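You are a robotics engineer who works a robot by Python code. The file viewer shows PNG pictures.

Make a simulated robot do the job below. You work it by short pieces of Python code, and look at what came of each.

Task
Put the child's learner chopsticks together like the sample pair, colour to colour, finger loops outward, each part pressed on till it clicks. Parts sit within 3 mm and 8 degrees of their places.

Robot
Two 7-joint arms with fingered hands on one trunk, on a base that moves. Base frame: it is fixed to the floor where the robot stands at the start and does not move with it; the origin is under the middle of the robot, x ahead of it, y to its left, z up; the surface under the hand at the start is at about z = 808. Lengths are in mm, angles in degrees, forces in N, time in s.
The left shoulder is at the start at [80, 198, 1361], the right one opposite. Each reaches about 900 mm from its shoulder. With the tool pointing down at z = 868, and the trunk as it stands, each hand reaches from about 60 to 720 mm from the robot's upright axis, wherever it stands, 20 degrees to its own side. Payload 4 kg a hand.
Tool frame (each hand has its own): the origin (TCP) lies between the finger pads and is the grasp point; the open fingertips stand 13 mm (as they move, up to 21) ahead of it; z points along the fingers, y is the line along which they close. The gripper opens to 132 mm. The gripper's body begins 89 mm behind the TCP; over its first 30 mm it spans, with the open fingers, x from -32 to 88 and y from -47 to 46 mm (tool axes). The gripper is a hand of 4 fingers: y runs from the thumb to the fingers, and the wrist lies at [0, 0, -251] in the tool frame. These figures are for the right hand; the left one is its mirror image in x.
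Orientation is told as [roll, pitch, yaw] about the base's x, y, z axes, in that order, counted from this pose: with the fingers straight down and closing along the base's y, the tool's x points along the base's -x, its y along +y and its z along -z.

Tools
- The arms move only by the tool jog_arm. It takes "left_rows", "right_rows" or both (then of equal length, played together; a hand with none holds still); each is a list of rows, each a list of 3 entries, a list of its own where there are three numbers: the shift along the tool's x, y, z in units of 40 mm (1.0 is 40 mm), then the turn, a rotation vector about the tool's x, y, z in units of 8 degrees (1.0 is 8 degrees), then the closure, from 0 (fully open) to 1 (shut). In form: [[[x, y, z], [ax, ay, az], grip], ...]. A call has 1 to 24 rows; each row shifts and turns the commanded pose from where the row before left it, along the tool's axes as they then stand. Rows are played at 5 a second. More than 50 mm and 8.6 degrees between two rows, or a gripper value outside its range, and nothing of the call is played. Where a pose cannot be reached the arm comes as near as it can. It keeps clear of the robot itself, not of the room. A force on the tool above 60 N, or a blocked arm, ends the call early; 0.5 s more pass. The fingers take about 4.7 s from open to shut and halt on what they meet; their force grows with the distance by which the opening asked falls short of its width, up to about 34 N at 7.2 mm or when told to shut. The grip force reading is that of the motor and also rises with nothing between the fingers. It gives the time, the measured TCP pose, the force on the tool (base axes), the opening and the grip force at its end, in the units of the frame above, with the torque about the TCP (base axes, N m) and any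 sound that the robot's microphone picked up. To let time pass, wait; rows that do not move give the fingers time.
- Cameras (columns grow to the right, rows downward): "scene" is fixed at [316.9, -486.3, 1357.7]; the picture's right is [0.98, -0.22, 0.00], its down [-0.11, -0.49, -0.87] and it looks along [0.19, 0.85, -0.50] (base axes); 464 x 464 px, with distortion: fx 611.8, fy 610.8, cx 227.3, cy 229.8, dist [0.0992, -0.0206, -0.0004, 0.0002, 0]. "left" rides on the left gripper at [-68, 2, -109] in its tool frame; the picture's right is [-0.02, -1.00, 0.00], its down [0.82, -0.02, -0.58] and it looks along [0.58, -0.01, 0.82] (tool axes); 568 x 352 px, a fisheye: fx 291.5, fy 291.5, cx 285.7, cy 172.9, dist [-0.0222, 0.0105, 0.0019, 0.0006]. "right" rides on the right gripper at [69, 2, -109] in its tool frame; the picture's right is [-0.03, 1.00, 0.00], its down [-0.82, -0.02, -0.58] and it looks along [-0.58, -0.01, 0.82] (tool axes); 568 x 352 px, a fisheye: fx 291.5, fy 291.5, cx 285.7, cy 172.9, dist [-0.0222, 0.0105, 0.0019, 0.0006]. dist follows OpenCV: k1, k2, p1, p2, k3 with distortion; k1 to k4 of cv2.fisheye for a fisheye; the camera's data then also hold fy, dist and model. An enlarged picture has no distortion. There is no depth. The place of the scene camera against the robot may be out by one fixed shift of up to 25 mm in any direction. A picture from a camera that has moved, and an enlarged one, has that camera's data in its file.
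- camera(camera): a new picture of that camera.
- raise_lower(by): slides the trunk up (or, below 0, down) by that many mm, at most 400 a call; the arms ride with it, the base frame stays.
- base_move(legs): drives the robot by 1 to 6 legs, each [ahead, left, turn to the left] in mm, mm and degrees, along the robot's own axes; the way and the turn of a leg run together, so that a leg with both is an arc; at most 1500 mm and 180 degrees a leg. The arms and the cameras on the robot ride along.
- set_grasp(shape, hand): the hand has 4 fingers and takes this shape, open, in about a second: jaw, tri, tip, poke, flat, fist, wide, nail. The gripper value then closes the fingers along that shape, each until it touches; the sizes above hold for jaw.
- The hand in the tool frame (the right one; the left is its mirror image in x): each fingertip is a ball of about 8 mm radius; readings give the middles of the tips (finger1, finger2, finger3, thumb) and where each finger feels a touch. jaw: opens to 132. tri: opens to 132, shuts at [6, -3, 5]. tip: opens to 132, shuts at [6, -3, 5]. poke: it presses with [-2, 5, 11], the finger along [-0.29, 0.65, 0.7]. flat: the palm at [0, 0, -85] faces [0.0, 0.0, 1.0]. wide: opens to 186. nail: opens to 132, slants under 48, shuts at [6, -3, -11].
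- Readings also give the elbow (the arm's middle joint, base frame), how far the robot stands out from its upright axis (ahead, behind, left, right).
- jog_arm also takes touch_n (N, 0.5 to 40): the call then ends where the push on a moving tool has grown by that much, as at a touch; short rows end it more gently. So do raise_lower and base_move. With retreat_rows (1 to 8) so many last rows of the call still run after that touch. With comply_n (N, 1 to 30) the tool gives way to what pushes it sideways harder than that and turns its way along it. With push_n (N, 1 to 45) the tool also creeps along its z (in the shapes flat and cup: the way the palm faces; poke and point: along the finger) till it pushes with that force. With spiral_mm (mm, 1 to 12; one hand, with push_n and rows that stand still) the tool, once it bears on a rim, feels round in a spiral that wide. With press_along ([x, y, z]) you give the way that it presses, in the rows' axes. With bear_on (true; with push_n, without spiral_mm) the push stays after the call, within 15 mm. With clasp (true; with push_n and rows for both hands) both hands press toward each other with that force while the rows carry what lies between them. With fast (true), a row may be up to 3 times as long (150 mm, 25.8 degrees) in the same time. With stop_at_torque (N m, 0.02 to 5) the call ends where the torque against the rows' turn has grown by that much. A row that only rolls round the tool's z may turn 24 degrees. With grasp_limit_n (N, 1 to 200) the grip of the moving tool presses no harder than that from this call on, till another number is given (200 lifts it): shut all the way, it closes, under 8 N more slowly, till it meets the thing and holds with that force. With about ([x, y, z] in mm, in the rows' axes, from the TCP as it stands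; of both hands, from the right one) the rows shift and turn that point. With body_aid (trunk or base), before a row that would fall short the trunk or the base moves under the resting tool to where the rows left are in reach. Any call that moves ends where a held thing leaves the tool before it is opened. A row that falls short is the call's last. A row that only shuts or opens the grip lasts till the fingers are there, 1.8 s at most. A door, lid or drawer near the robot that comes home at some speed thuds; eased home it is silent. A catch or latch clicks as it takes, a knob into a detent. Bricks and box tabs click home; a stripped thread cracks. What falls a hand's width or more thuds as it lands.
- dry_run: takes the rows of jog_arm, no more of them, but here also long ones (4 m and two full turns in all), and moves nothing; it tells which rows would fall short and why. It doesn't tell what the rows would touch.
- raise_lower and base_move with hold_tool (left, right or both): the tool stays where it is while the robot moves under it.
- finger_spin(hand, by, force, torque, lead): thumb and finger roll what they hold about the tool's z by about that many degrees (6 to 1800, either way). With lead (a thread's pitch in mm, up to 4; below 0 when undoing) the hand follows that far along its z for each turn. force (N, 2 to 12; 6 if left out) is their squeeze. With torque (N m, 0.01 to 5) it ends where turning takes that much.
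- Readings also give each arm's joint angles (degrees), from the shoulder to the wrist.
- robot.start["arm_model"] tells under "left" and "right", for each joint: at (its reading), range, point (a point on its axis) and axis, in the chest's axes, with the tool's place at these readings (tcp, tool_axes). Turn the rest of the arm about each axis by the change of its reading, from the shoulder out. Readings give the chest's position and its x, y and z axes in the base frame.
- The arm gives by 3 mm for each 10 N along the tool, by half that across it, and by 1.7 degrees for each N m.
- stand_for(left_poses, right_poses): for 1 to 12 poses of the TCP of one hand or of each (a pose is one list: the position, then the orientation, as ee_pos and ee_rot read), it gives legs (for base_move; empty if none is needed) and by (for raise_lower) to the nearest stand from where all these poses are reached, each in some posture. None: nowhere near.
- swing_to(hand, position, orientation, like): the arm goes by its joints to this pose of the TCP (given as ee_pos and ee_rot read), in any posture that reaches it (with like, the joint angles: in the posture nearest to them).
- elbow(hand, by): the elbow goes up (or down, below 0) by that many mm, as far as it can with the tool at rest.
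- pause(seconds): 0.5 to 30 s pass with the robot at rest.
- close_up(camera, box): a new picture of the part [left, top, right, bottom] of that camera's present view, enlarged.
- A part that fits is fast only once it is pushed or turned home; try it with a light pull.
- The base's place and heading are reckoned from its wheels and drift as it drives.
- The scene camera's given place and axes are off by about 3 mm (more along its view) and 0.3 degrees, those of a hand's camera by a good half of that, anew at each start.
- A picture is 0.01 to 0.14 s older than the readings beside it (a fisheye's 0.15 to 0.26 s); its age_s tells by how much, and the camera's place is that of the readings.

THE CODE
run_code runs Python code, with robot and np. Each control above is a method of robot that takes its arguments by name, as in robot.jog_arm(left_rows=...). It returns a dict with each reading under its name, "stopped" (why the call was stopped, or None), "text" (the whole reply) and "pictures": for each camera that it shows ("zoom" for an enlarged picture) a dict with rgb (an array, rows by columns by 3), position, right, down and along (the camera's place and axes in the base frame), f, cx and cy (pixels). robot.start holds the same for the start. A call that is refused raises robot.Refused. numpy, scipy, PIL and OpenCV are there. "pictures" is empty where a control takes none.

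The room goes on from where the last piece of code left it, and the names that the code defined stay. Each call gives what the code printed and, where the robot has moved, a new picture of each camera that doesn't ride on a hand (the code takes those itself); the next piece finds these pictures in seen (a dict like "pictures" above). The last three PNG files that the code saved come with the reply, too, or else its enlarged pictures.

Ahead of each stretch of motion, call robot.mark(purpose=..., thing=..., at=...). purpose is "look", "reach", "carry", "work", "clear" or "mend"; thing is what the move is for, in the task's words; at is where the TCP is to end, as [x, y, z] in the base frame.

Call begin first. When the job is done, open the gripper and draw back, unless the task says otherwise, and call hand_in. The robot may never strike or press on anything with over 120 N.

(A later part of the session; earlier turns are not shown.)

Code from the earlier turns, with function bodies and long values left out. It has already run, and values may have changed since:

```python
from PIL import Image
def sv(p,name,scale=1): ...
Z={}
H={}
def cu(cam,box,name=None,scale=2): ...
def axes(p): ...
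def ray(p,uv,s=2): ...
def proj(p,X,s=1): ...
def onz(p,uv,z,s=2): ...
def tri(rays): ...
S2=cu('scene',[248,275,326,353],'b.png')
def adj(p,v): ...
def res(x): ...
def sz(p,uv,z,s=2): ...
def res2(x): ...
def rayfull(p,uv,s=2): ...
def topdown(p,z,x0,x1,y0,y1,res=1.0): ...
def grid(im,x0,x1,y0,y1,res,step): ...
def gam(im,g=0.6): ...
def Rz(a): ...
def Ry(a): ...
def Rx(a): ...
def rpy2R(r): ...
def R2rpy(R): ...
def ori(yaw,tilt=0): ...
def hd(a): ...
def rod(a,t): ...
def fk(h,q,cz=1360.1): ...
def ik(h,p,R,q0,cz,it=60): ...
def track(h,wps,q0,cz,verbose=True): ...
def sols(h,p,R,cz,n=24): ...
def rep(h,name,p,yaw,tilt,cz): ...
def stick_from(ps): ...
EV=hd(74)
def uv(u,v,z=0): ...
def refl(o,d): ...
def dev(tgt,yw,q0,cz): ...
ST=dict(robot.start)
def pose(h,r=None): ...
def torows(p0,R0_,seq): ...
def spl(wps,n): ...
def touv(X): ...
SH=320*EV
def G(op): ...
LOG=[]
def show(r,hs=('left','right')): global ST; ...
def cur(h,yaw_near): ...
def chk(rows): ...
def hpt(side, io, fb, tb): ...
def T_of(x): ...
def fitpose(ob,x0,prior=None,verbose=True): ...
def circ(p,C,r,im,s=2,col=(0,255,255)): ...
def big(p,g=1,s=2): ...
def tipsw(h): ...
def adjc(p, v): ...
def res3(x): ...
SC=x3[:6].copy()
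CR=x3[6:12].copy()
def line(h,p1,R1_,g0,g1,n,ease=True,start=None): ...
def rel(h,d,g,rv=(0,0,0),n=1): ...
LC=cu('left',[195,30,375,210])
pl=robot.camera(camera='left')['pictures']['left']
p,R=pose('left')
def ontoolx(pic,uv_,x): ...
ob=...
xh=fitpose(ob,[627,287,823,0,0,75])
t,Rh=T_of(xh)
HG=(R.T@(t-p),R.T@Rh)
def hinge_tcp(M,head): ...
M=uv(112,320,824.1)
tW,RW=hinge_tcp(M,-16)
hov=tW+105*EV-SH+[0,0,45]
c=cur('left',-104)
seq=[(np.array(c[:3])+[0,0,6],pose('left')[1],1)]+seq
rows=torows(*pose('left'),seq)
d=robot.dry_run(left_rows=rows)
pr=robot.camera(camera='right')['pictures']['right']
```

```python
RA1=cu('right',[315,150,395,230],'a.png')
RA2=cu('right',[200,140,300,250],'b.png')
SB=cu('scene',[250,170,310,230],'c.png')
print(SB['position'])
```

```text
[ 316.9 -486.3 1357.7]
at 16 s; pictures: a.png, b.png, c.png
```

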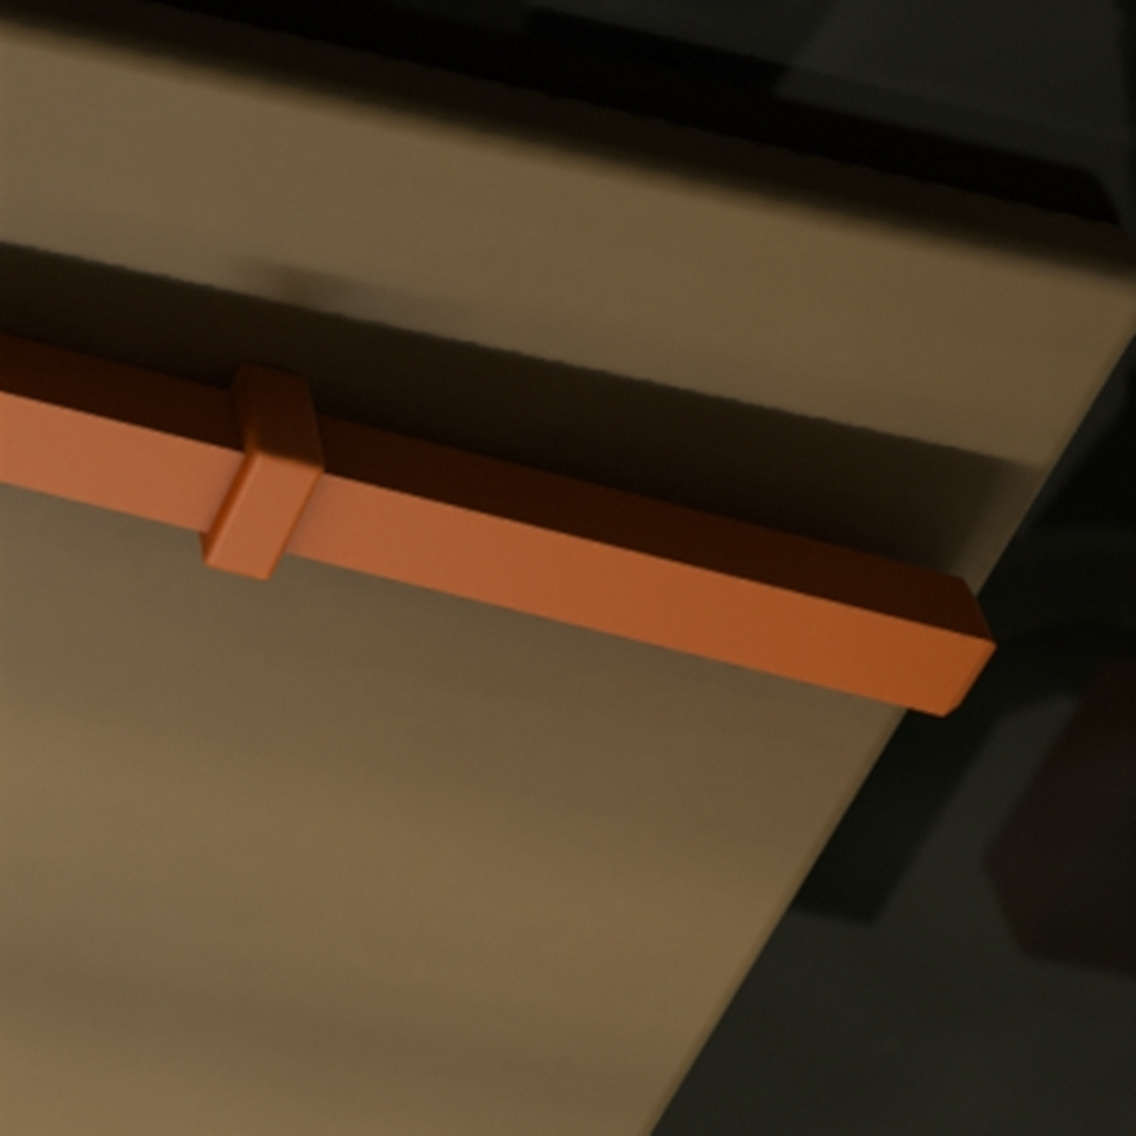

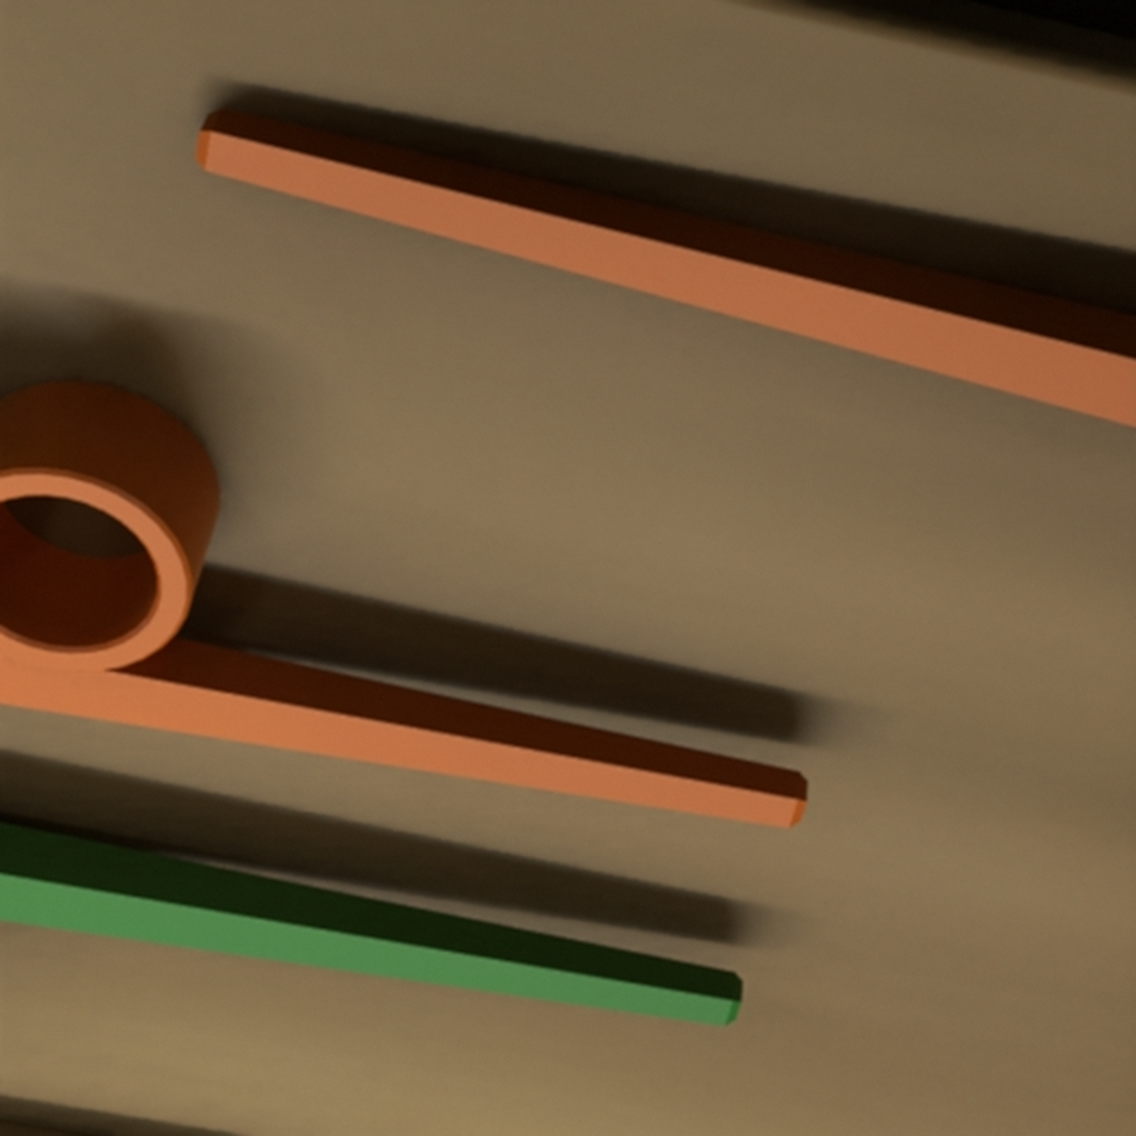

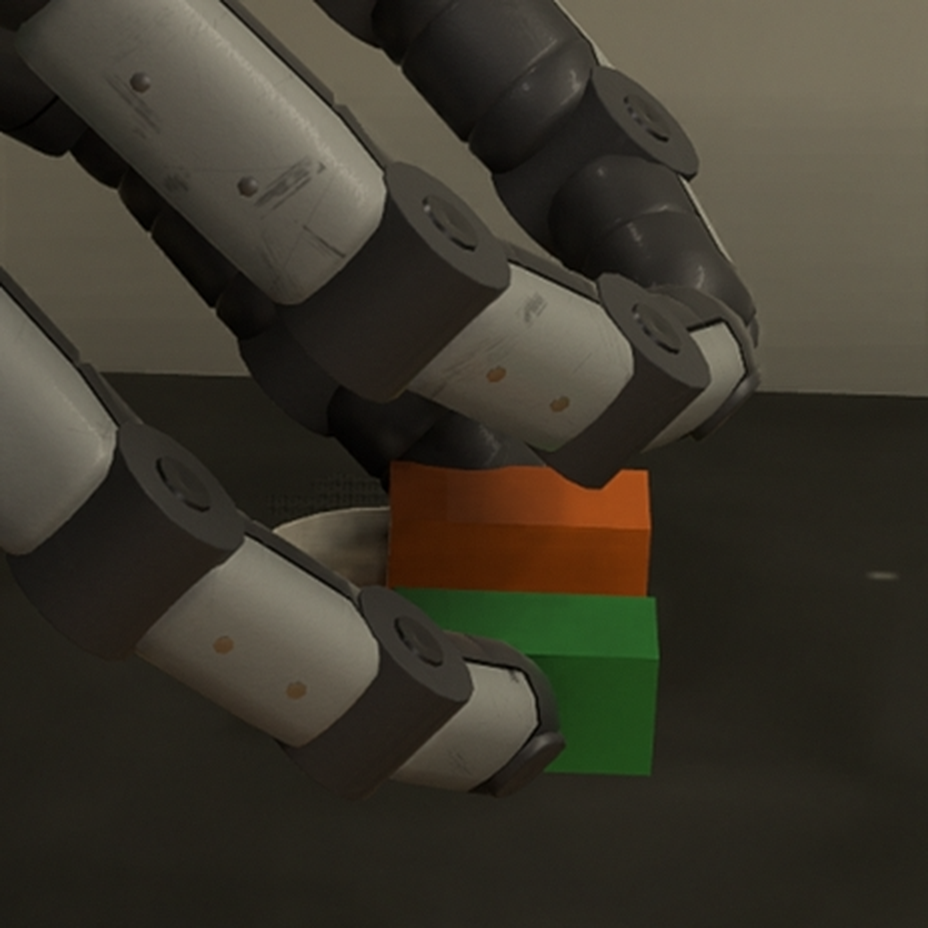

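```python
SW=3.52; SL=163.2
def spt(x,y,z,w=SW): return np.array([x,y*w,z*w])
# stick heading -107: its left (+y) is +u (far from the robot)
ob=[(adjc(RA1,CR),spt(0,-1,1),(995,644)),(adjc(RA1,CR),spt(0,1,1),(943,716)),(adjc(RA1,CR),spt(0,-1,-1),(962,577)),
    (adjc(RA2,CR),spt(SL,-1,1,2),(211,130)),(adjc(RA2,CR),spt(SL,1,1,2),(205,171))]
xs=fitpose(ob,[505,328,823.2,0,1.7,-107],[50,50,0.3,0.1,0.1,10])
t,Rs=T_of(xs)
print('collar',[(onz(adjc(RA1,CR),a,826.8)-t)@Rs for a in [(258,453),(324,468),(267,580),(205,566)]])
print('scene est',(sz(Z[6],(449,92),826.8)+sz(Z[6],(499,94),826.8))/2,(sz(Z[6],(367,849),820.5)+sz(Z[6],(397,851),820.5))/2,t+Rs@[SL,0,2])
print('sample tips',sz(S2,(327,117),825.5),onz(adjc(RA2,CR),(794,813),825.5),sz(S2,(568,127),825.5),onz(adjc(RA2,CR),(729,1012),825.5))
tg=t+Rs@[70.4,0,0]; tg[2]=816.5+15; ys=xs[5]+180
robot.mark(purpose='reach',thing='orange stick',at=[float(v) for v in tg])
c=cur('right',0)
seq=spl([c+[0],[tg[0]-12,tg[1]-5,tg[2]+52,ys-10,0,G(45)],[tg[0],tg[1],tg[2]+24,ys,0,G(18)]],20)
seq=[(a,b,G(18)*(i+1)/20) for i,(a,b,g) in enumerate(seq)]
rows=torows(*pose('right'),seq); chk(rows)
d=robot.dry_run(right_rows=rows); print(d['text'])
if 'fall short' not in d['text']:
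    show(robot.jog_arm(right_rows=rows),['right'])
    RB=cu('right',[185,0,385,200]); im=big(RB,0.7)
    for C in tipsw('right'): circ(RB,C,8,im)
    Image.fromarray(im).save('a.png')
```

```text
fit [ 505.71  330.18  824.31   -0.      1.61 -107.72] res mm [0.31 0.03 0.14 0.14 0.11]
collar [array([54.66, -4.14,  4.03]), array([49.91, -4.18,  3.89]), array([50.  ,  5.91,  3.9 ]), array([54.56,  5.93,  4.02])]
scene est [508.08 331.32 826.8 ] [458.82 174.36 820.5 ] [456.04 174.73 821.72]
sample tips [533.85 221.48 825.5 ] [531.87 220.38 825.5 ] [562.35 213.07 825.5 ] [560.5  211.92 825.5 ]
n 20 max step 12.9 mm 3.6 deg
every row is in reach
right fingertips at the last pose, as now bent (base frame): [[408.0, 271.0, 850.0], [419.0, 305.0, 850.0], [560.0, 260.0, 850.0], [549.0, 226.0, 850.0]]
t 20.4 stopped None chest [87.5, 307.6, 1258.1]
  right [484.1, 265.8, 854.9] [0.1, 0.1, 72.1] F [-0.1, 0.1, 0.1] T [-0.03, 0.01, 0.0] op 14.2 gf 0.2
    tips [[17.8, 5.8, 0.9], [-18.3, 6.5, 2.0], [-17.7, -7.3, 1.9], [18.1, -10.3, 2.4]] q [-26.3, -34.5, 83.3, 61.1, 124.4, 142.2, -11.6]
  * left_touch [[-18.5, 22.9, 4.9], None, None, [-18.3, -22.2, 5.1]]
  * right joints allow a turn about the tool's z of [200.0, -160.0]
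at 20 s; pictures: scene, a.png
```

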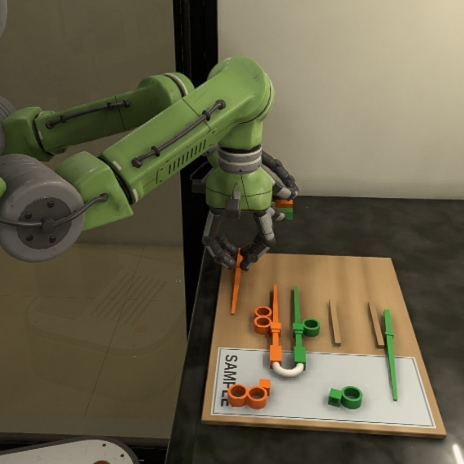

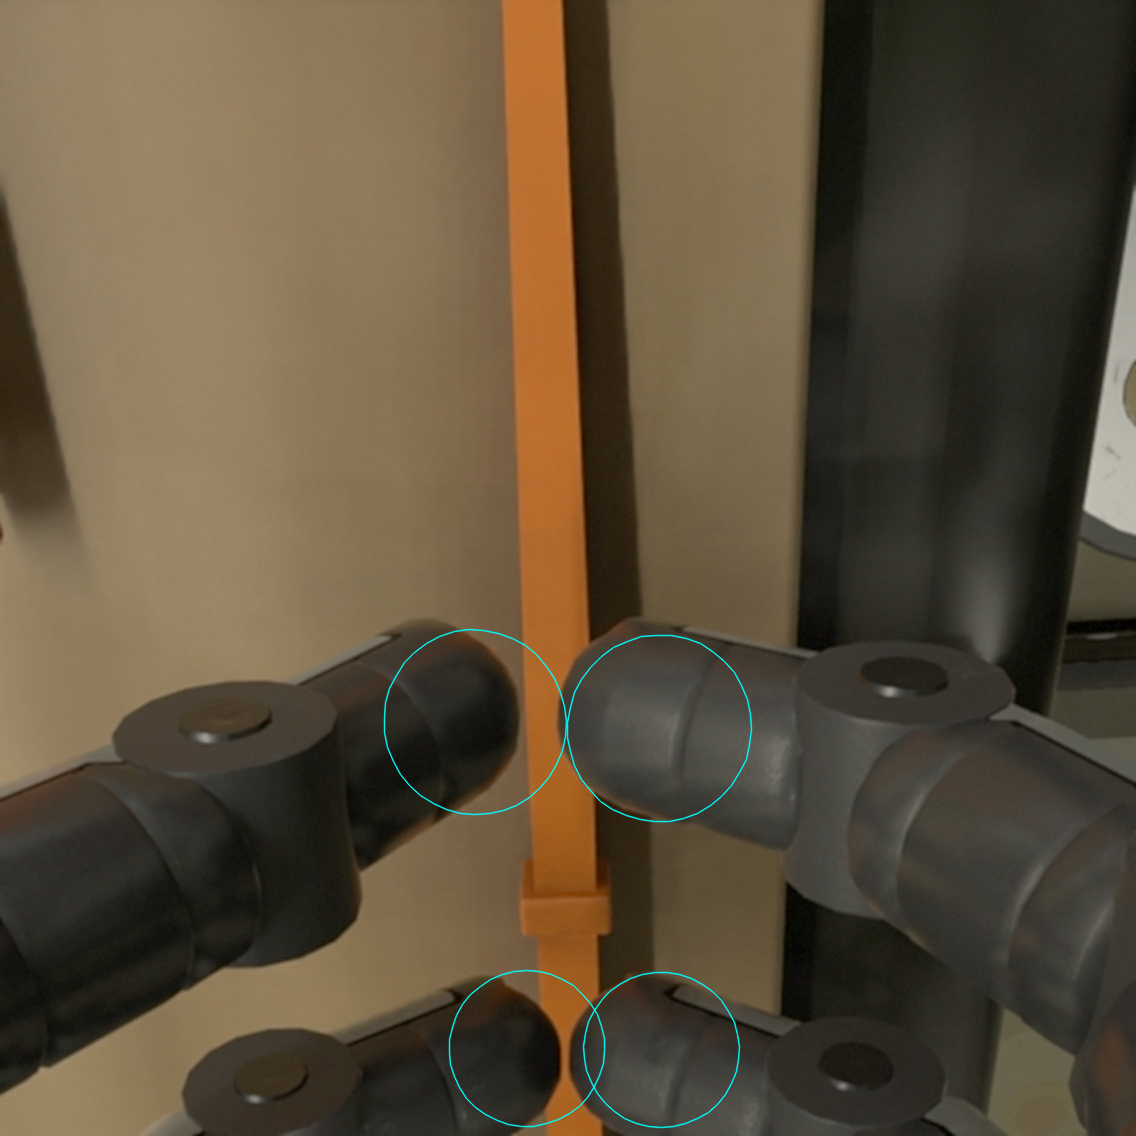

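```python
r=robot.camera(camera='right'); print(r['text'])
RB2=cu('right',[185,40,385,240]); im=big(RB2,0.7)
for C in tipsw('right'): circ(RB2,C,8,im)
Image.fromarray(im).save('a.png')
Image.fromarray(big(r['pictures']['right'],0.7)).save('b.png')
cu('scene',[195,200,285,290],'c.png')
```

```text
taken
at 20 s; pictures: a.png, b.png, c.png
```

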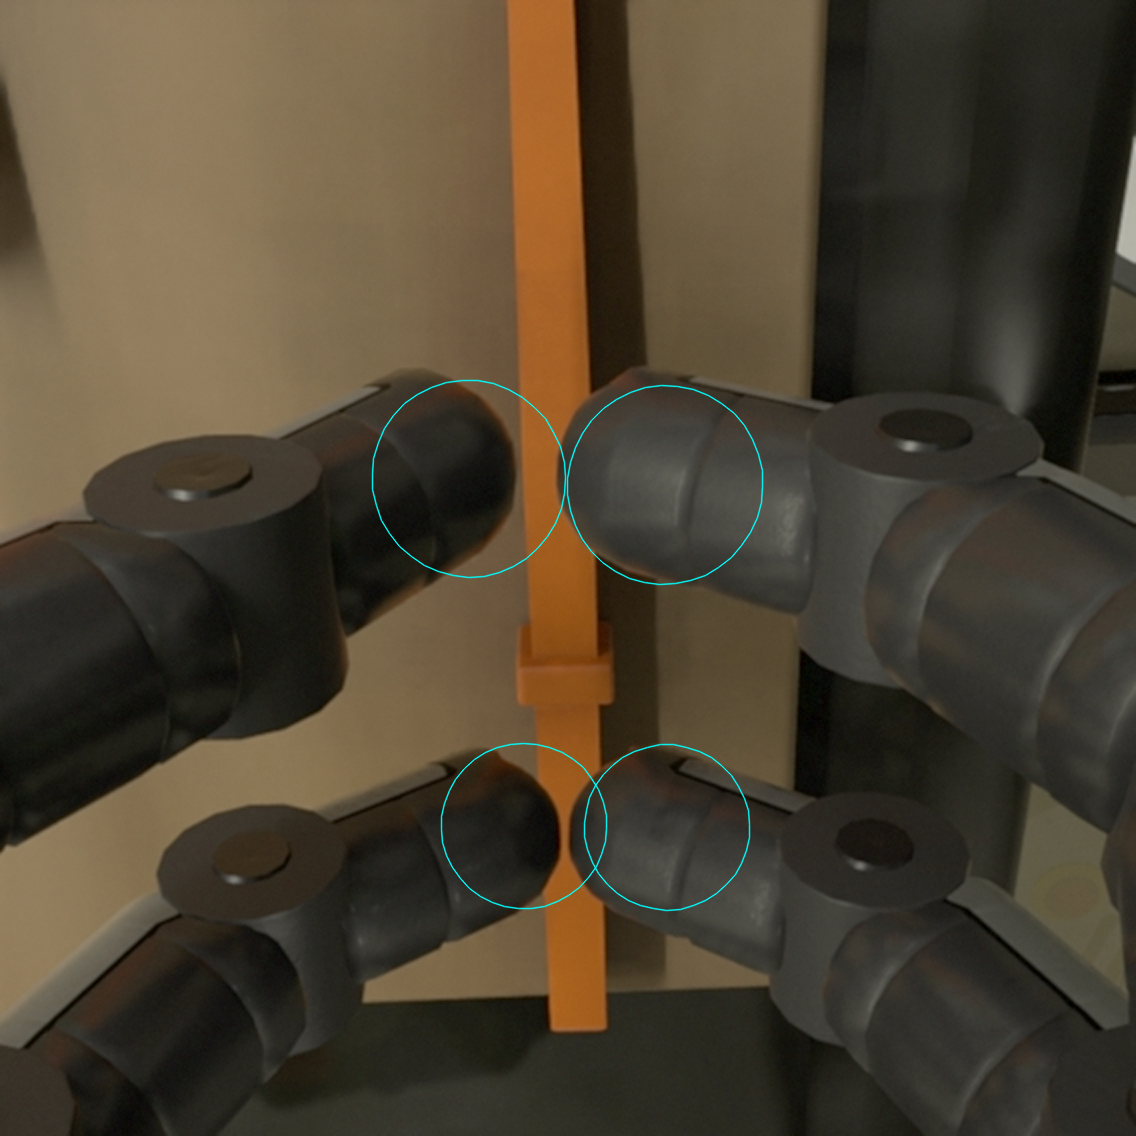

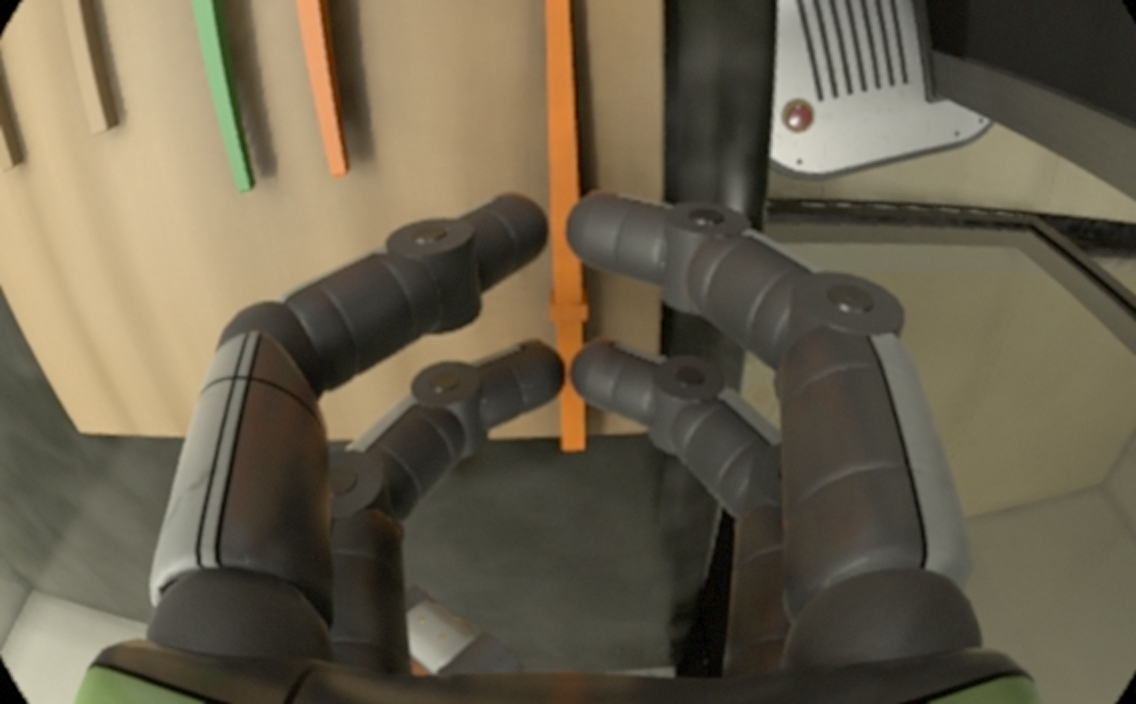

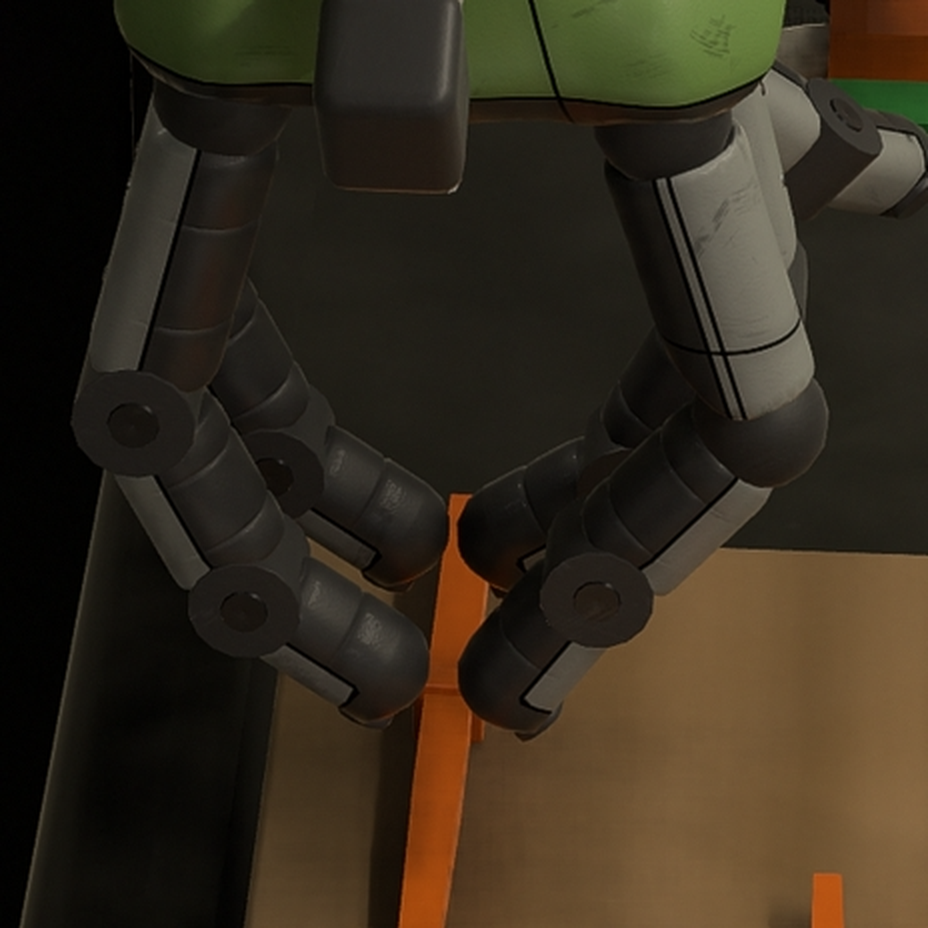

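```python
p,R=pose('right'); print('cam in tool',R.T@(RB2['position']-p)); print(np.round(R.T@axes(RB2),4).tolist())
for pic,r in ((H['right'],robot.start),(pr,LOG[-2])):
    p_,R_=pose('right',r); print(R_.T@(pic['position']-p_),np.round(R_.T@axes(pic),4).tolist())
def tf(X): return R.T@(X-p)
for n,pic,a,z in [('butt',RB2,(578,1031),827.5),('collarB',RB2,(566,704),827.3),('collarF',RB2,(565,664),827.3),('stick',RB2,(541,0),824),('stick',RB,(533,0),823)]:
    print(n,tf(onz(pic,a,z)))
print('w',np.linalg.norm(onz(RB2,(550,1031),827.5)-onz(RB2,(607,1030),827.5)))
def onx(pic,a,x):
    o,d=ray(pic,a); o=tf(o); d=R.T@d; return o+d*(x-o[0])/d[0]
for a,x_ in [((514,470),18),((559,480),18),((560,835),-18),((571,835),-18),((203,473),27.5),((926,428),27.5),((252,855),-8.5),((874,843),-8.5)]: print(a,onx(RB2,a,x_))
SC2=cu('scene',[195,200,285,290])
print(tri([ray(RB2,(203,473)),ray(adj(SC2,SC),(597,601))]),tri([ray(RB2,(926,428)),ray(adj(SC2,SC),(245,611))]))
print([tf(tri([ray(RB2,a),ray(adj(SC2,SC),b)])[0]) for a,b in (((203,473),(597,601)),((926,428),(245,611)),((607,1030),(451,494)))],tri([ray(RB2,(607,1030)),ray(adj(SC2,SC),(451,494))]))
```

```text
cam in tool [  68.25   -0.56 -110.08]
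[[-0.0244, -0.8164, -0.577], [0.9997, -0.0202, -0.0136], [-0.0005, -0.5772, 0.8166]]
[  68.58    1.1  -108.46] [[-0.026, -0.8147, -0.5793], [0.9997, -0.0219, -0.0141], [-0.0012, -0.5795, 0.815]]
[  67.49    0.65 -108.38] [[-0.0276, -0.815, -0.5788], [0.9996, -0.0233, -0.0148], [-0.0015, -0.5789, 0.8154]]
butt [-71.6   -3.15  27.27]
collarB [-20.41  -3.36  27.56]
collarF [-15.19  -3.33  27.57]
stick [49.62 -3.64 30.98]
stick [69.91 -3.75 32.02]
w 7.5303947921681615
(514, 470) [18.   -6.62  4.31]
(559, 480) [18.   -2.83  2.09]
(560, 835) [-18.    -3.79   0.63]
(571, 835) [-18.    -2.73   0.6 ]
(203, 473) [ 27.5  -26.86 -16.62]
(926, 428) [ 27.5   23.58 -11.7 ]
(252, 855) [ -8.5  -29.5  -13.49]
(874, 843) [ -8.5   23.01 -13.5 ]
(array([501.62, 231.95, 869.71]), [0.32, 0.32]) (array([453.57, 247.42, 864.99]), [0.57, 0.57])
[array([ 26.85, -27.05, -14.81]), array([ 26.89,  23.42, -10.  ]), array([-76.  ,   0.94,  31.76])] (array([506.49, 338.38, 823.01]), [0.22, 0.22])
at 20 s; pictures: 067_zoom.png
```

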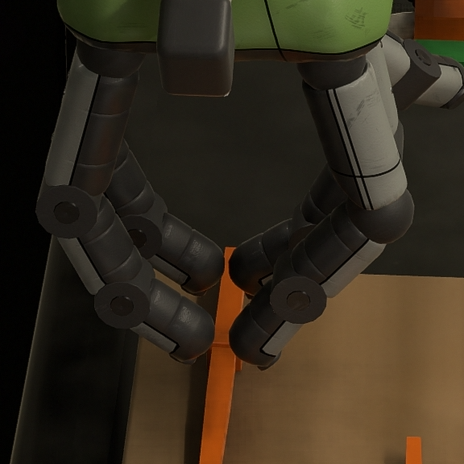

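```python
show(robot.jog_arm(right_rows=rel('right',[0,0,-11],G(24),n=3)),['right'])
RB3=cu('right',[185,40,385,240]); im=big(RB3,0.7)
for C in tipsw('right'): circ(RB3,C,8,im)
Image.fromarray(im).save('a.png')
p,R=pose('right'); print('cam in tool',R.T@(RB3['position']-p),RB3['position'],RB2['position'])
```

```text
t 22.1 stopped None chest [87.3, 307.6, 1258.1]
  right [484.5, 265.1, 844.9] [0.0, 0.0, 72.0] F [-0.3, -0.7, -0.3] T [0.02, 0.01, -0.01] op 26.0 gf 0.1
    tips [[18.1, 20.4, 4.3], [-17.6, 20.2, 4.3], [-18.8, -19.6, 5.3], [17.8, -20.7, 5.4]] q [-26.3, -34.1, 80.9, 62.3, 125.8, 140.3, -10.0]
  * left_touch [[-17.6, 20.9, 4.8], None, None, [-17.7, -21.8, 5.1]]
  * right joints allow a turn about the tool's z of [200.0, -170.0]
cam in tool [  68.59    0.74 -109.3 ] [462.6 200.1 954.2] [463.9 200.8 965.1]
at 22 s; pictures: scene, a.png
```

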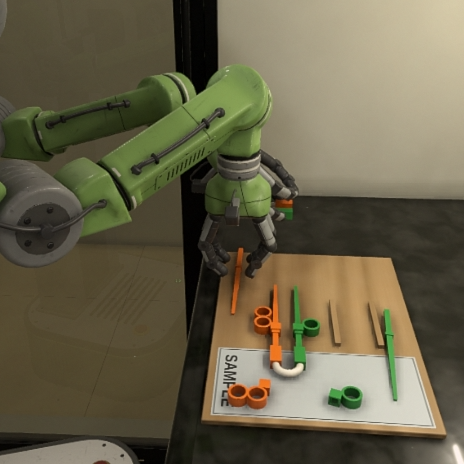

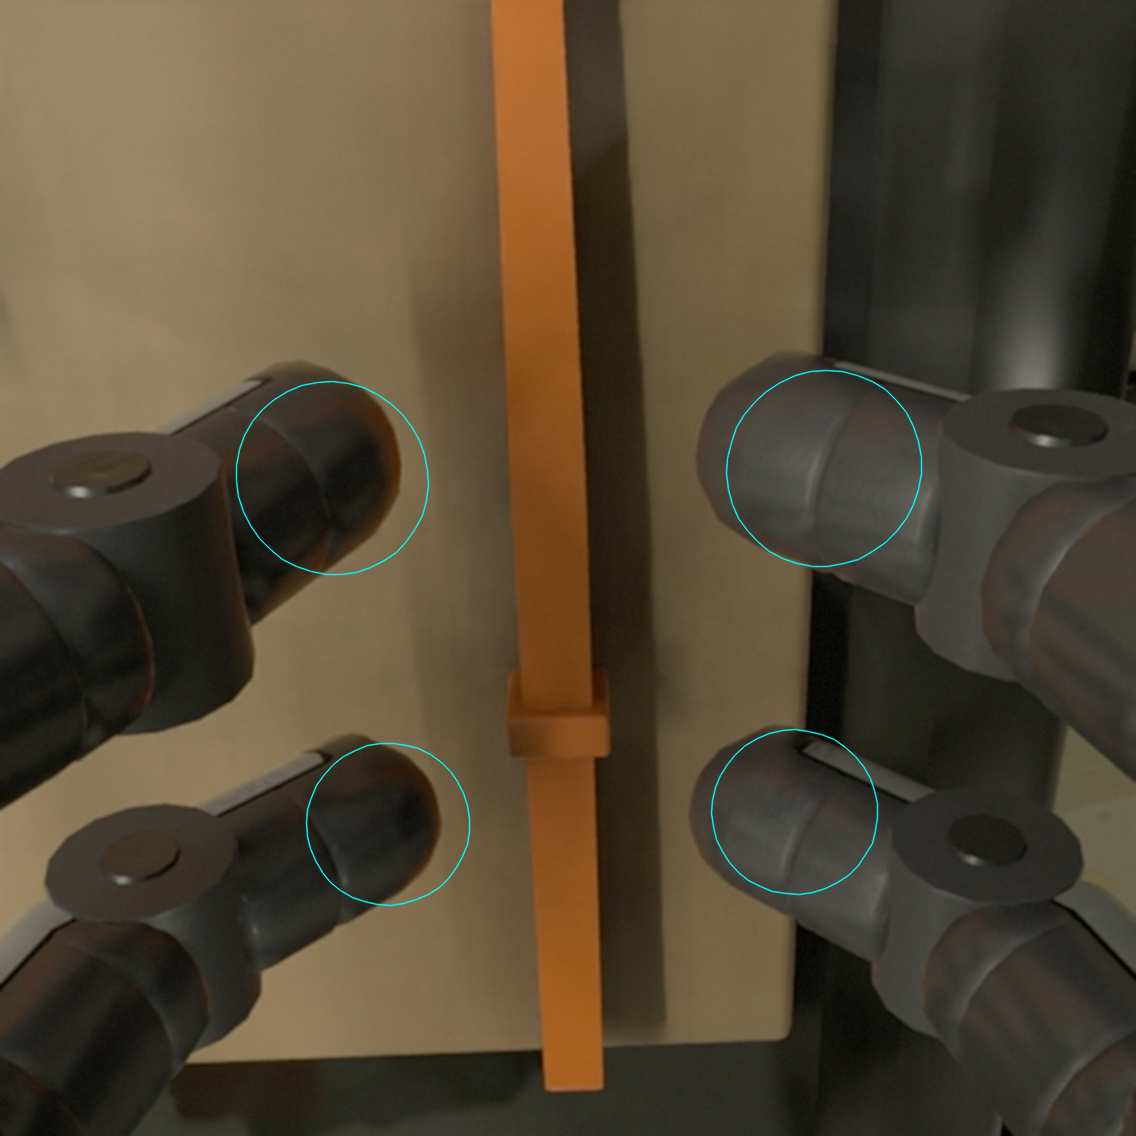

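```python
R=pose('right')[1]
rows=rel('right',R@[0,-0.4,0]+[0,0,-10],G(24),n=2)+rel('right',[0,0,-7],G(24),n=5)
show(robot.jog_arm(right_rows=rows,touch_n=2.5),['right'])
rows=sum([rel('right',[0,0,0],G(o)) for o in (20,16,12)],[])
show(robot.jog_arm(right_rows=rows),['right'])
def lookR(name='a.png',box=[185,40,385,240],g=0.7):
    pic=cu('right',box); im=big(pic,g); Image.fromarray(im).save(name); return pic
RB4=lookR()
SC3=cu('scene',[205,235,270,300],'b.png')
```

```text
t 24.0 stopped stopped in row 7 (right hand): the force on the tool changed by as much as was asked; the commanded pose now lies on the row's line, as far along as the tool got chest [87.0, 307.5, 1258.2]
  right [483.7, 265.4, 830.6] [0.0, -0.1, 72.1] F [-0.4, -0.3, 1.8] T [0.08, 0.0, 0.0] op 24.9 gf 0.2
    tips [[18.1, 20.4, 4.3], [-17.5, 19.8, 5.3], [-18.0, -18.8, 4.4], [17.8, -20.7, 5.4]] q [-26.3, -33.1, 77.8, 63.2, 127.7, 137.8, -8.3]
  * left_touch [[-18.2, 22.4, 5.5], None, None, [-19.1, -21.1, 4.7]]
  * right_touch [None, [-18.0, 19.2, 14.9], [-17.9, -19.4, 15.7], None]
  * right joints allow a turn about the tool's z of [200.0, -170.0]
  * stopped in row 7 (right hand) the force on the tool changed by as much as was asked; the commanded pose now lies on the row's line, as far along as the tool got
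t 25.5 stopped None chest [88.9, 307.8, 1258.1]
  right [484.6, 265.9, 833.4] [-0.2, -0.2, 72.0] F [1.0, 0.3, 6.6] T [0.12, -0.08, 0.0] op 15.1 gf 17.1
    tips [[18.1, 4.3, 0.0], [-17.8, 6.8, 0.7], [-17.3, -8.3, 2.6], [18.2, -7.2, 0.1]] q [-26.2, -33.3, 78.1, 63.4, 127.6, 137.9, -8.4]
  * left_mean force [-0.07, -0.14, -0.03]
  * left_touch [[-17.8, 22.0, 4.7], None, None, [-19.1, -22.1, 5.1]]
  * right_mean force [0.19, -0.2, 2.85]
  * right_touch [None, [-19.8, 3.6, 8.7], [-17.3, -5.5, 8.6], None]
  * right joints allow a turn about the tool's z of [200.0, -170.0]
at 25 s; pictures: scene, a.png, b.png
```

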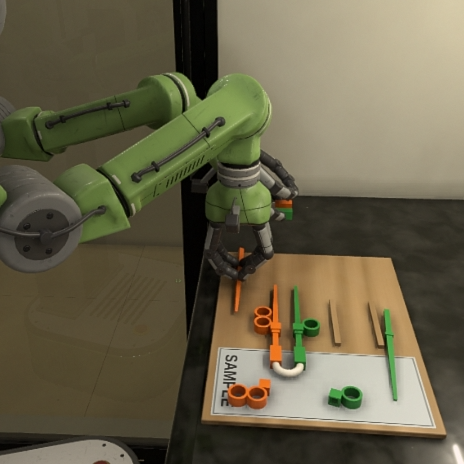

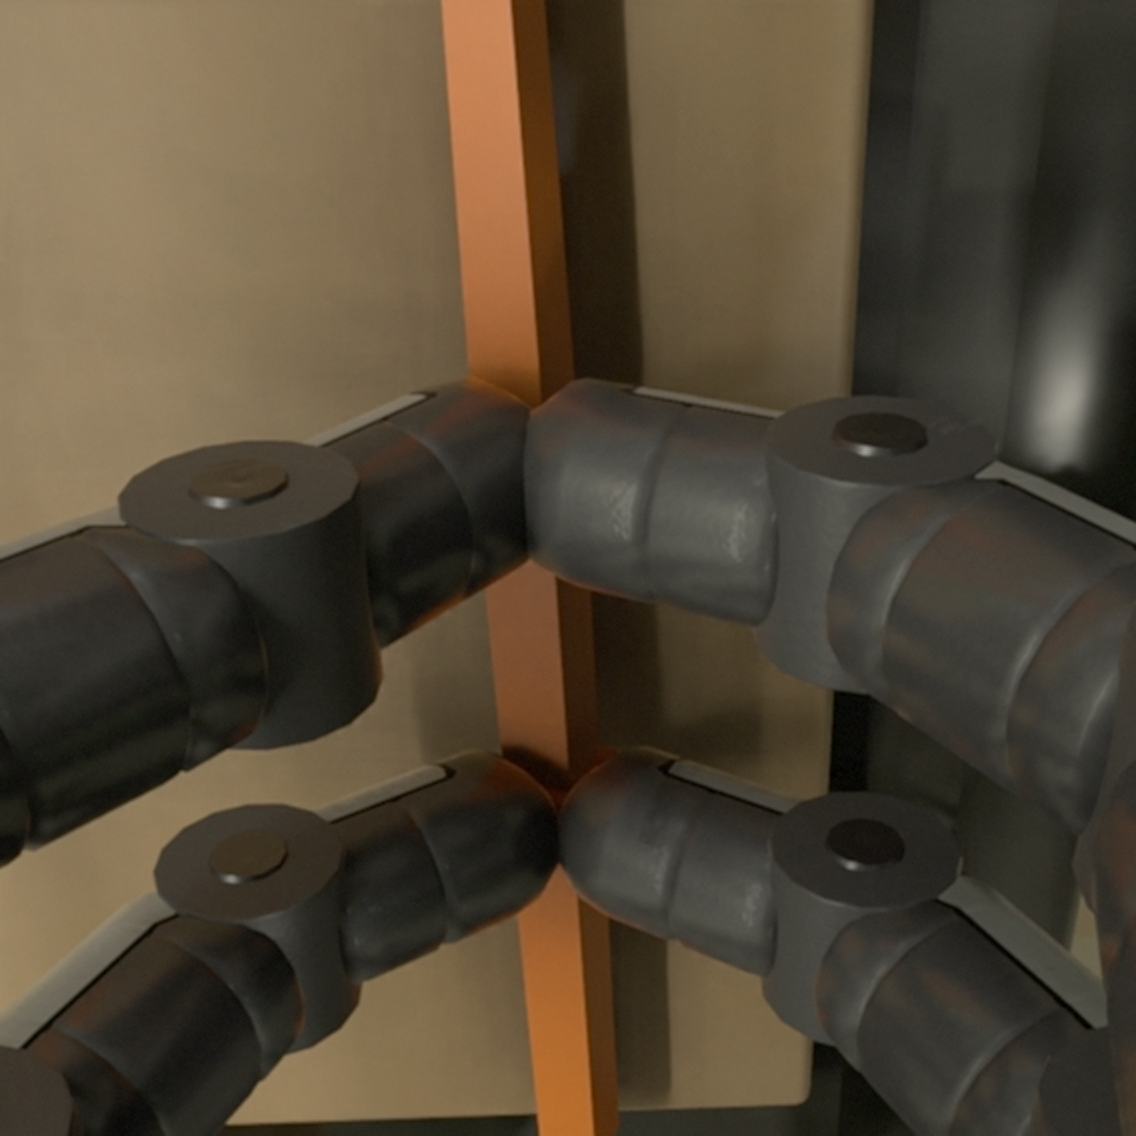

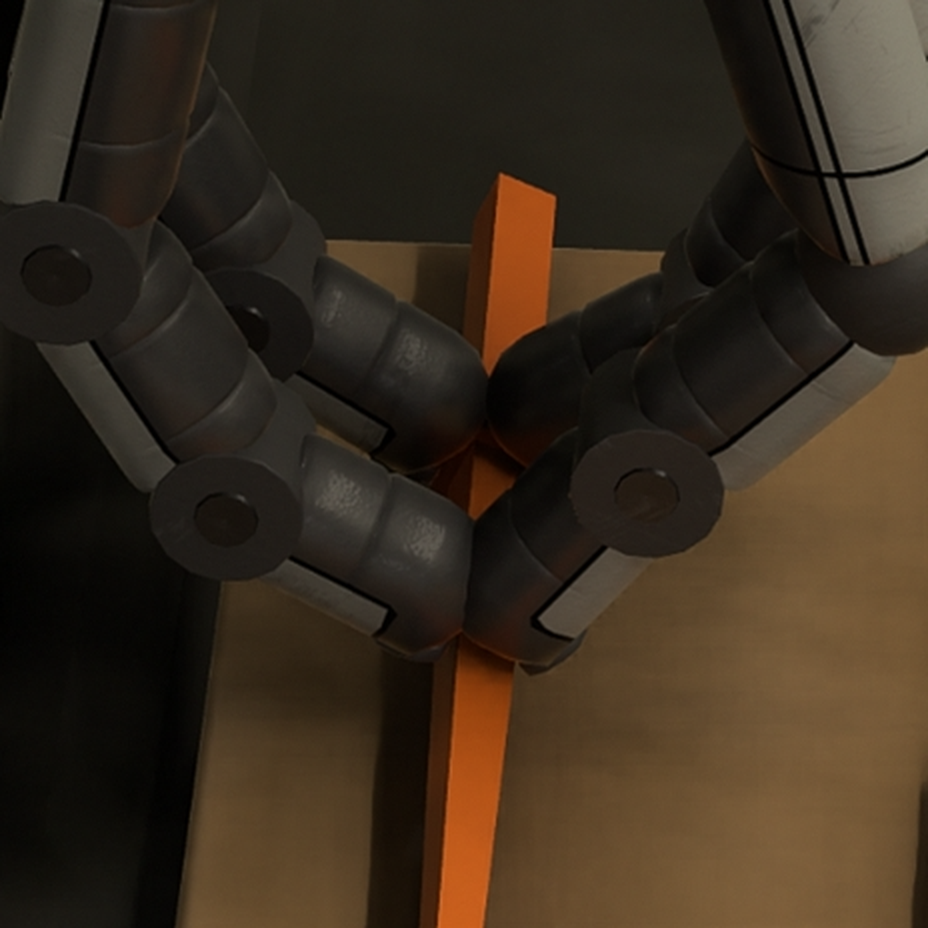

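```python
robot.mark(purpose='mend',thing='orange stick',at=[484.0,265.5,856.0])
rows=rel('right',[0,0,2],G(24))+rel('right',[0,0,26],G(40),n=3)
show(robot.jog_arm(right_rows=rows),['right'])
show(robot.set_grasp(shape='nail',hand='right'),['right'])
robot.mark(purpose='reach',thing='orange stick',at=[484.0,265.5,816.0])
rows=sum([rel('right',[0,0,-5],G(o)) for o in (85,40)],[])+rel('right',[0,0,-4],G(21))
show(robot.jog_arm(right_rows=rows),['right'])
Image.fromarray(big(robot.camera(camera='right')['pictures']['right'],0.7)).save('c.png')
RB5=lookR()
SC3=cu('scene',[195,205,285,295],'b.png')
```

```text
t 26.8 stopped None chest [89.4, 307.8, 1258.0]
  right [482.7, 264.9, 858.3] [0.1, -0.1, 72.0] F [-1.5, 0.5, -0.3] T [-0.01, 0.02, 0.03] op 38.6 gf 0.2
    tips [[18.0, 26.9, 5.2], [-17.5, 28.0, 5.5], [-18.5, -29.0, 4.6], [17.9, -27.6, 6.2]] q [-26.4, -34.8, 83.6, 61.6, 123.7, 143.1, -12.1]
  * left_touch [[-18.2, 22.1, 5.3], None, None, [-18.8, -21.9, 4.5]]
  * right joints allow a turn about the tool's z of [200.0, -160.0]
t 27.7 stopped None chest [87.6, 307.1, 1259.7]
  right [482.9, 264.9, 858.4] [0.1, -0.1, 72.0] F [0.2, -1.3, 0.9] T [0.0, 0.01, -0.02] op 126.5 gf 0.0
    tips [[17.8, 72.7, 6.2], [-17.9, 72.4, 6.1], [-18.1, -73.3, 5.7], [18.3, -74.1, 5.5]] q [-26.4, -34.7, 83.6, 61.6, 123.7, 143.1, -12.2]
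  * left_touch [[-18.4, 22.1, 4.6], None, None, [-17.4, -22.7, 4.6]]
t 28.8 stopped None chest [87.5, 307.1, 1259.7]
  right [483.5, 263.9, 844.8] [0.1, -0.1, 72.0] F [-0.1, -0.9, -0.5] T [0.02, -0.01, 0.0] op 77.2 gf 0.0
    tips [[17.9, 39.2, -0.2], [-18.1, 39.1, -0.2], [-18.3, -39.7, 0.5], [17.9, -50.5, 5.1]] q [-26.3, -34.0, 80.5, 62.8, 125.6, 140.7, -10.3]
  * left_touch [[-17.8, 21.7, 5.1], None, None, [-18.1, -22.1, 4.4]]
  * right joints allow a turn about the tool's z of [200.0, -170.0]
at 30 s; pictures: scene, c.png, a.png, b.png
```

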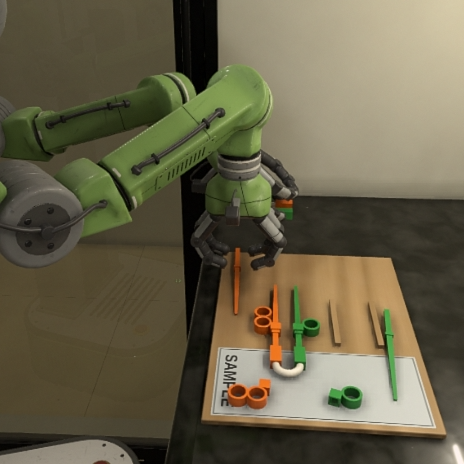

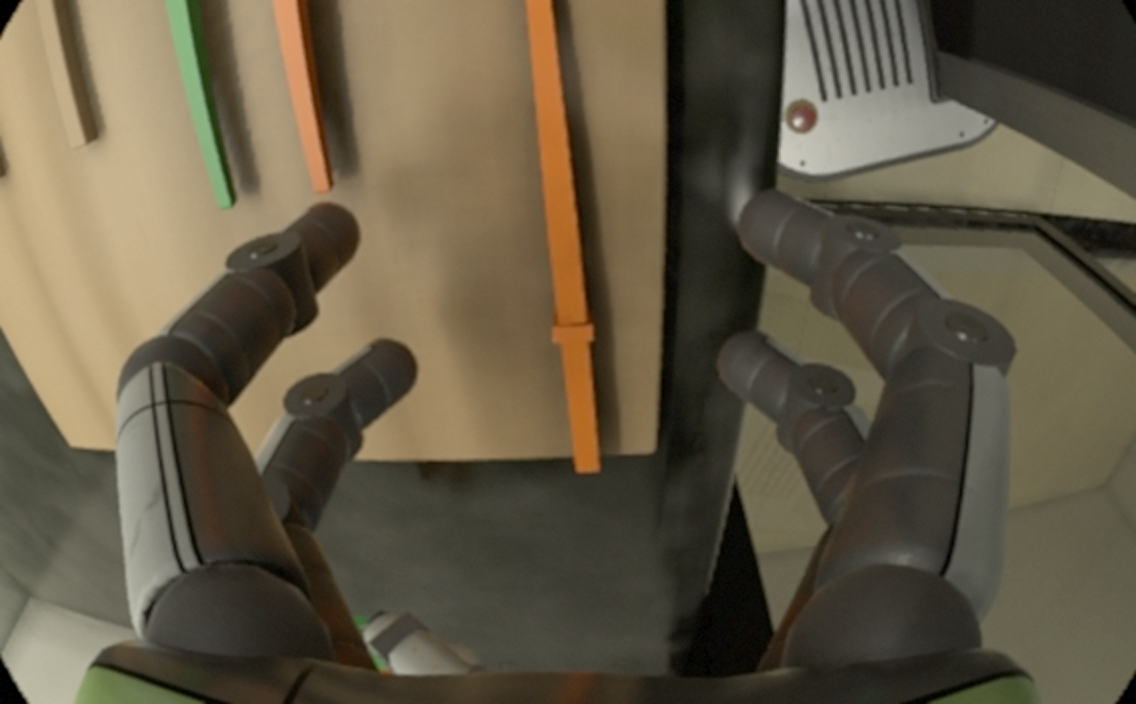

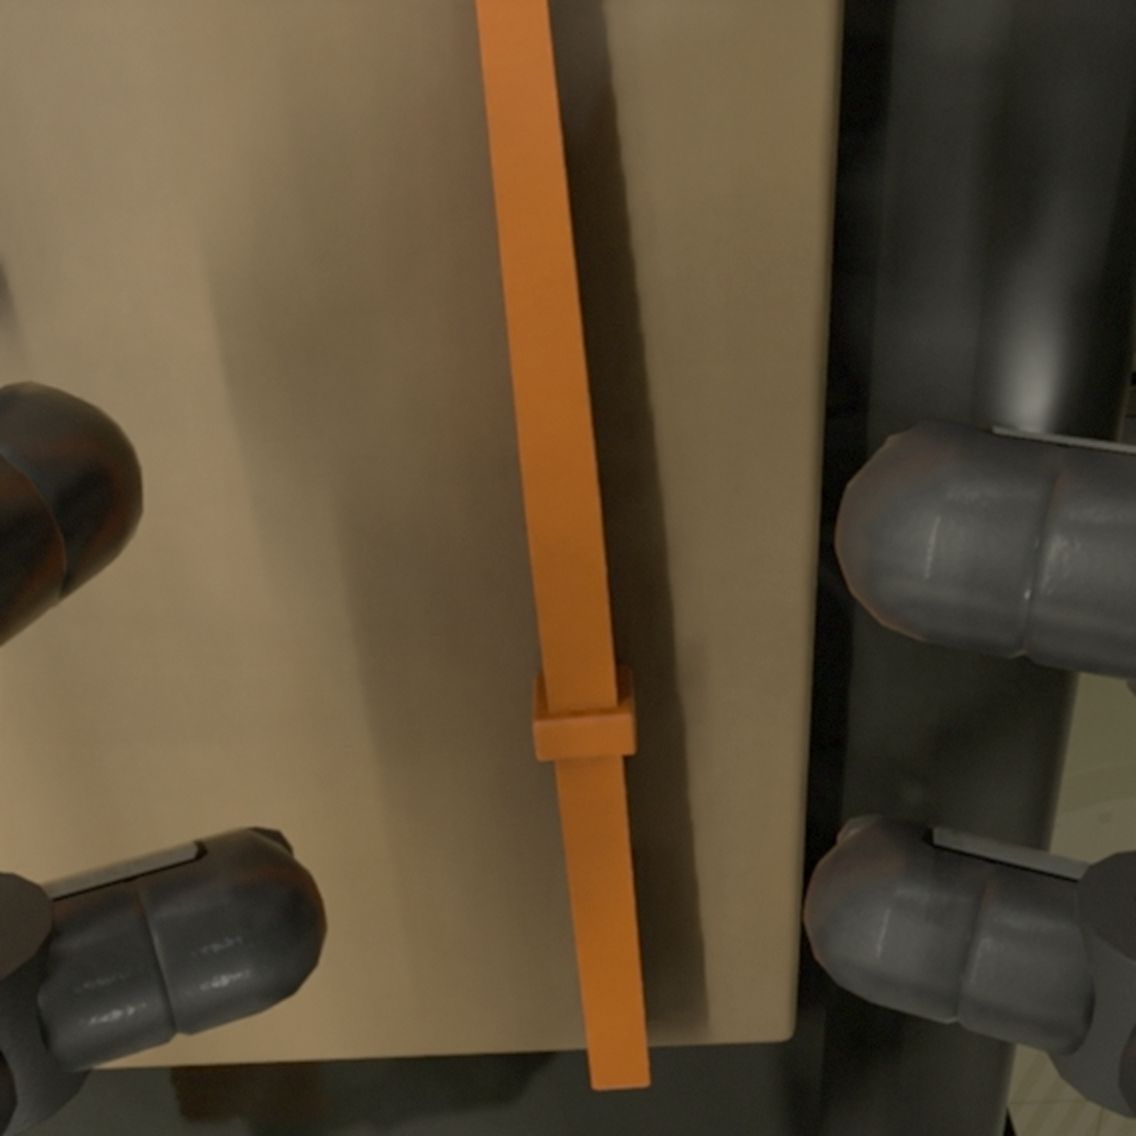

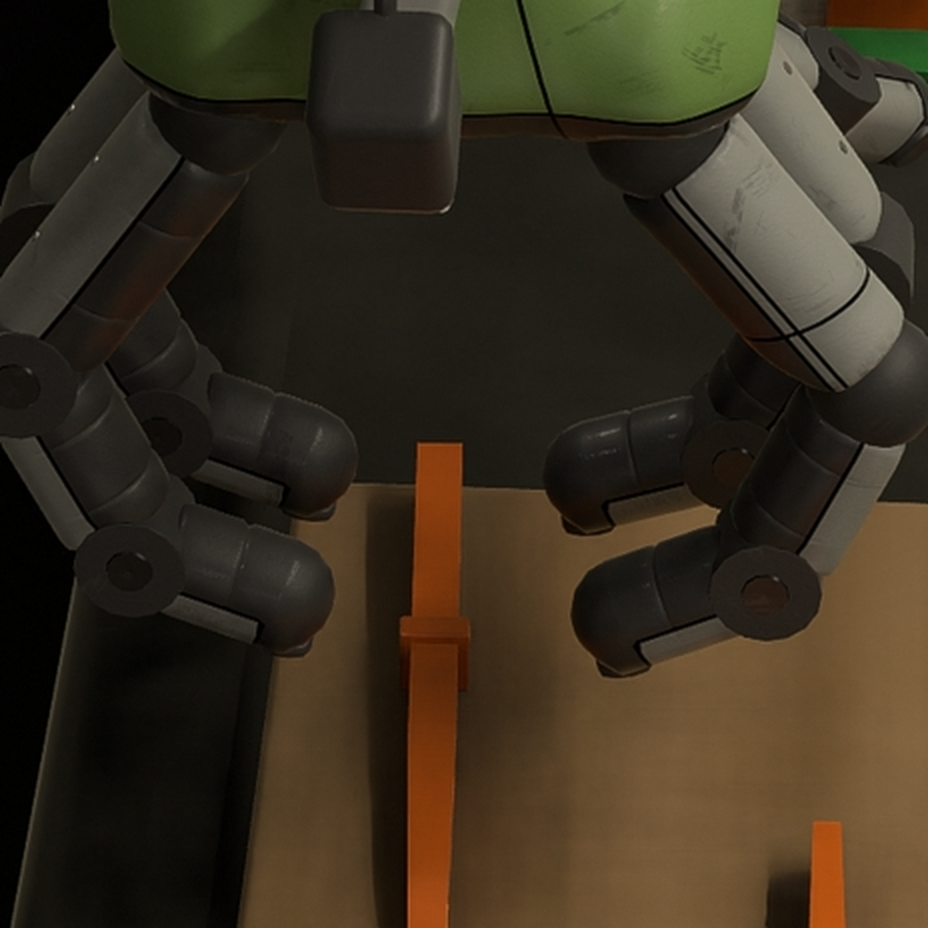

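```python
import time
time.sleep(1.0)
RB5=lookR()
SC3=cu('scene',[195,205,285,295],'b.png')
Image.fromarray(big(robot.camera(camera='right')['pictures']['right'],0.7)).save('c.png')
d=robot.dry_run(right_rows=rel('right',[0,0,0],G(21))); print(d['text'])
```

```text
every row is in reach
right fingertips at the last pose, as now bent (base frame): [[460.0, 254.0, 855.0], [471.0, 289.0, 855.0], [509.0, 276.0, 855.0], [504.0, 240.0, 855.0]]
at 30 s; pictures: scene, a.png, b.png, c.png
```

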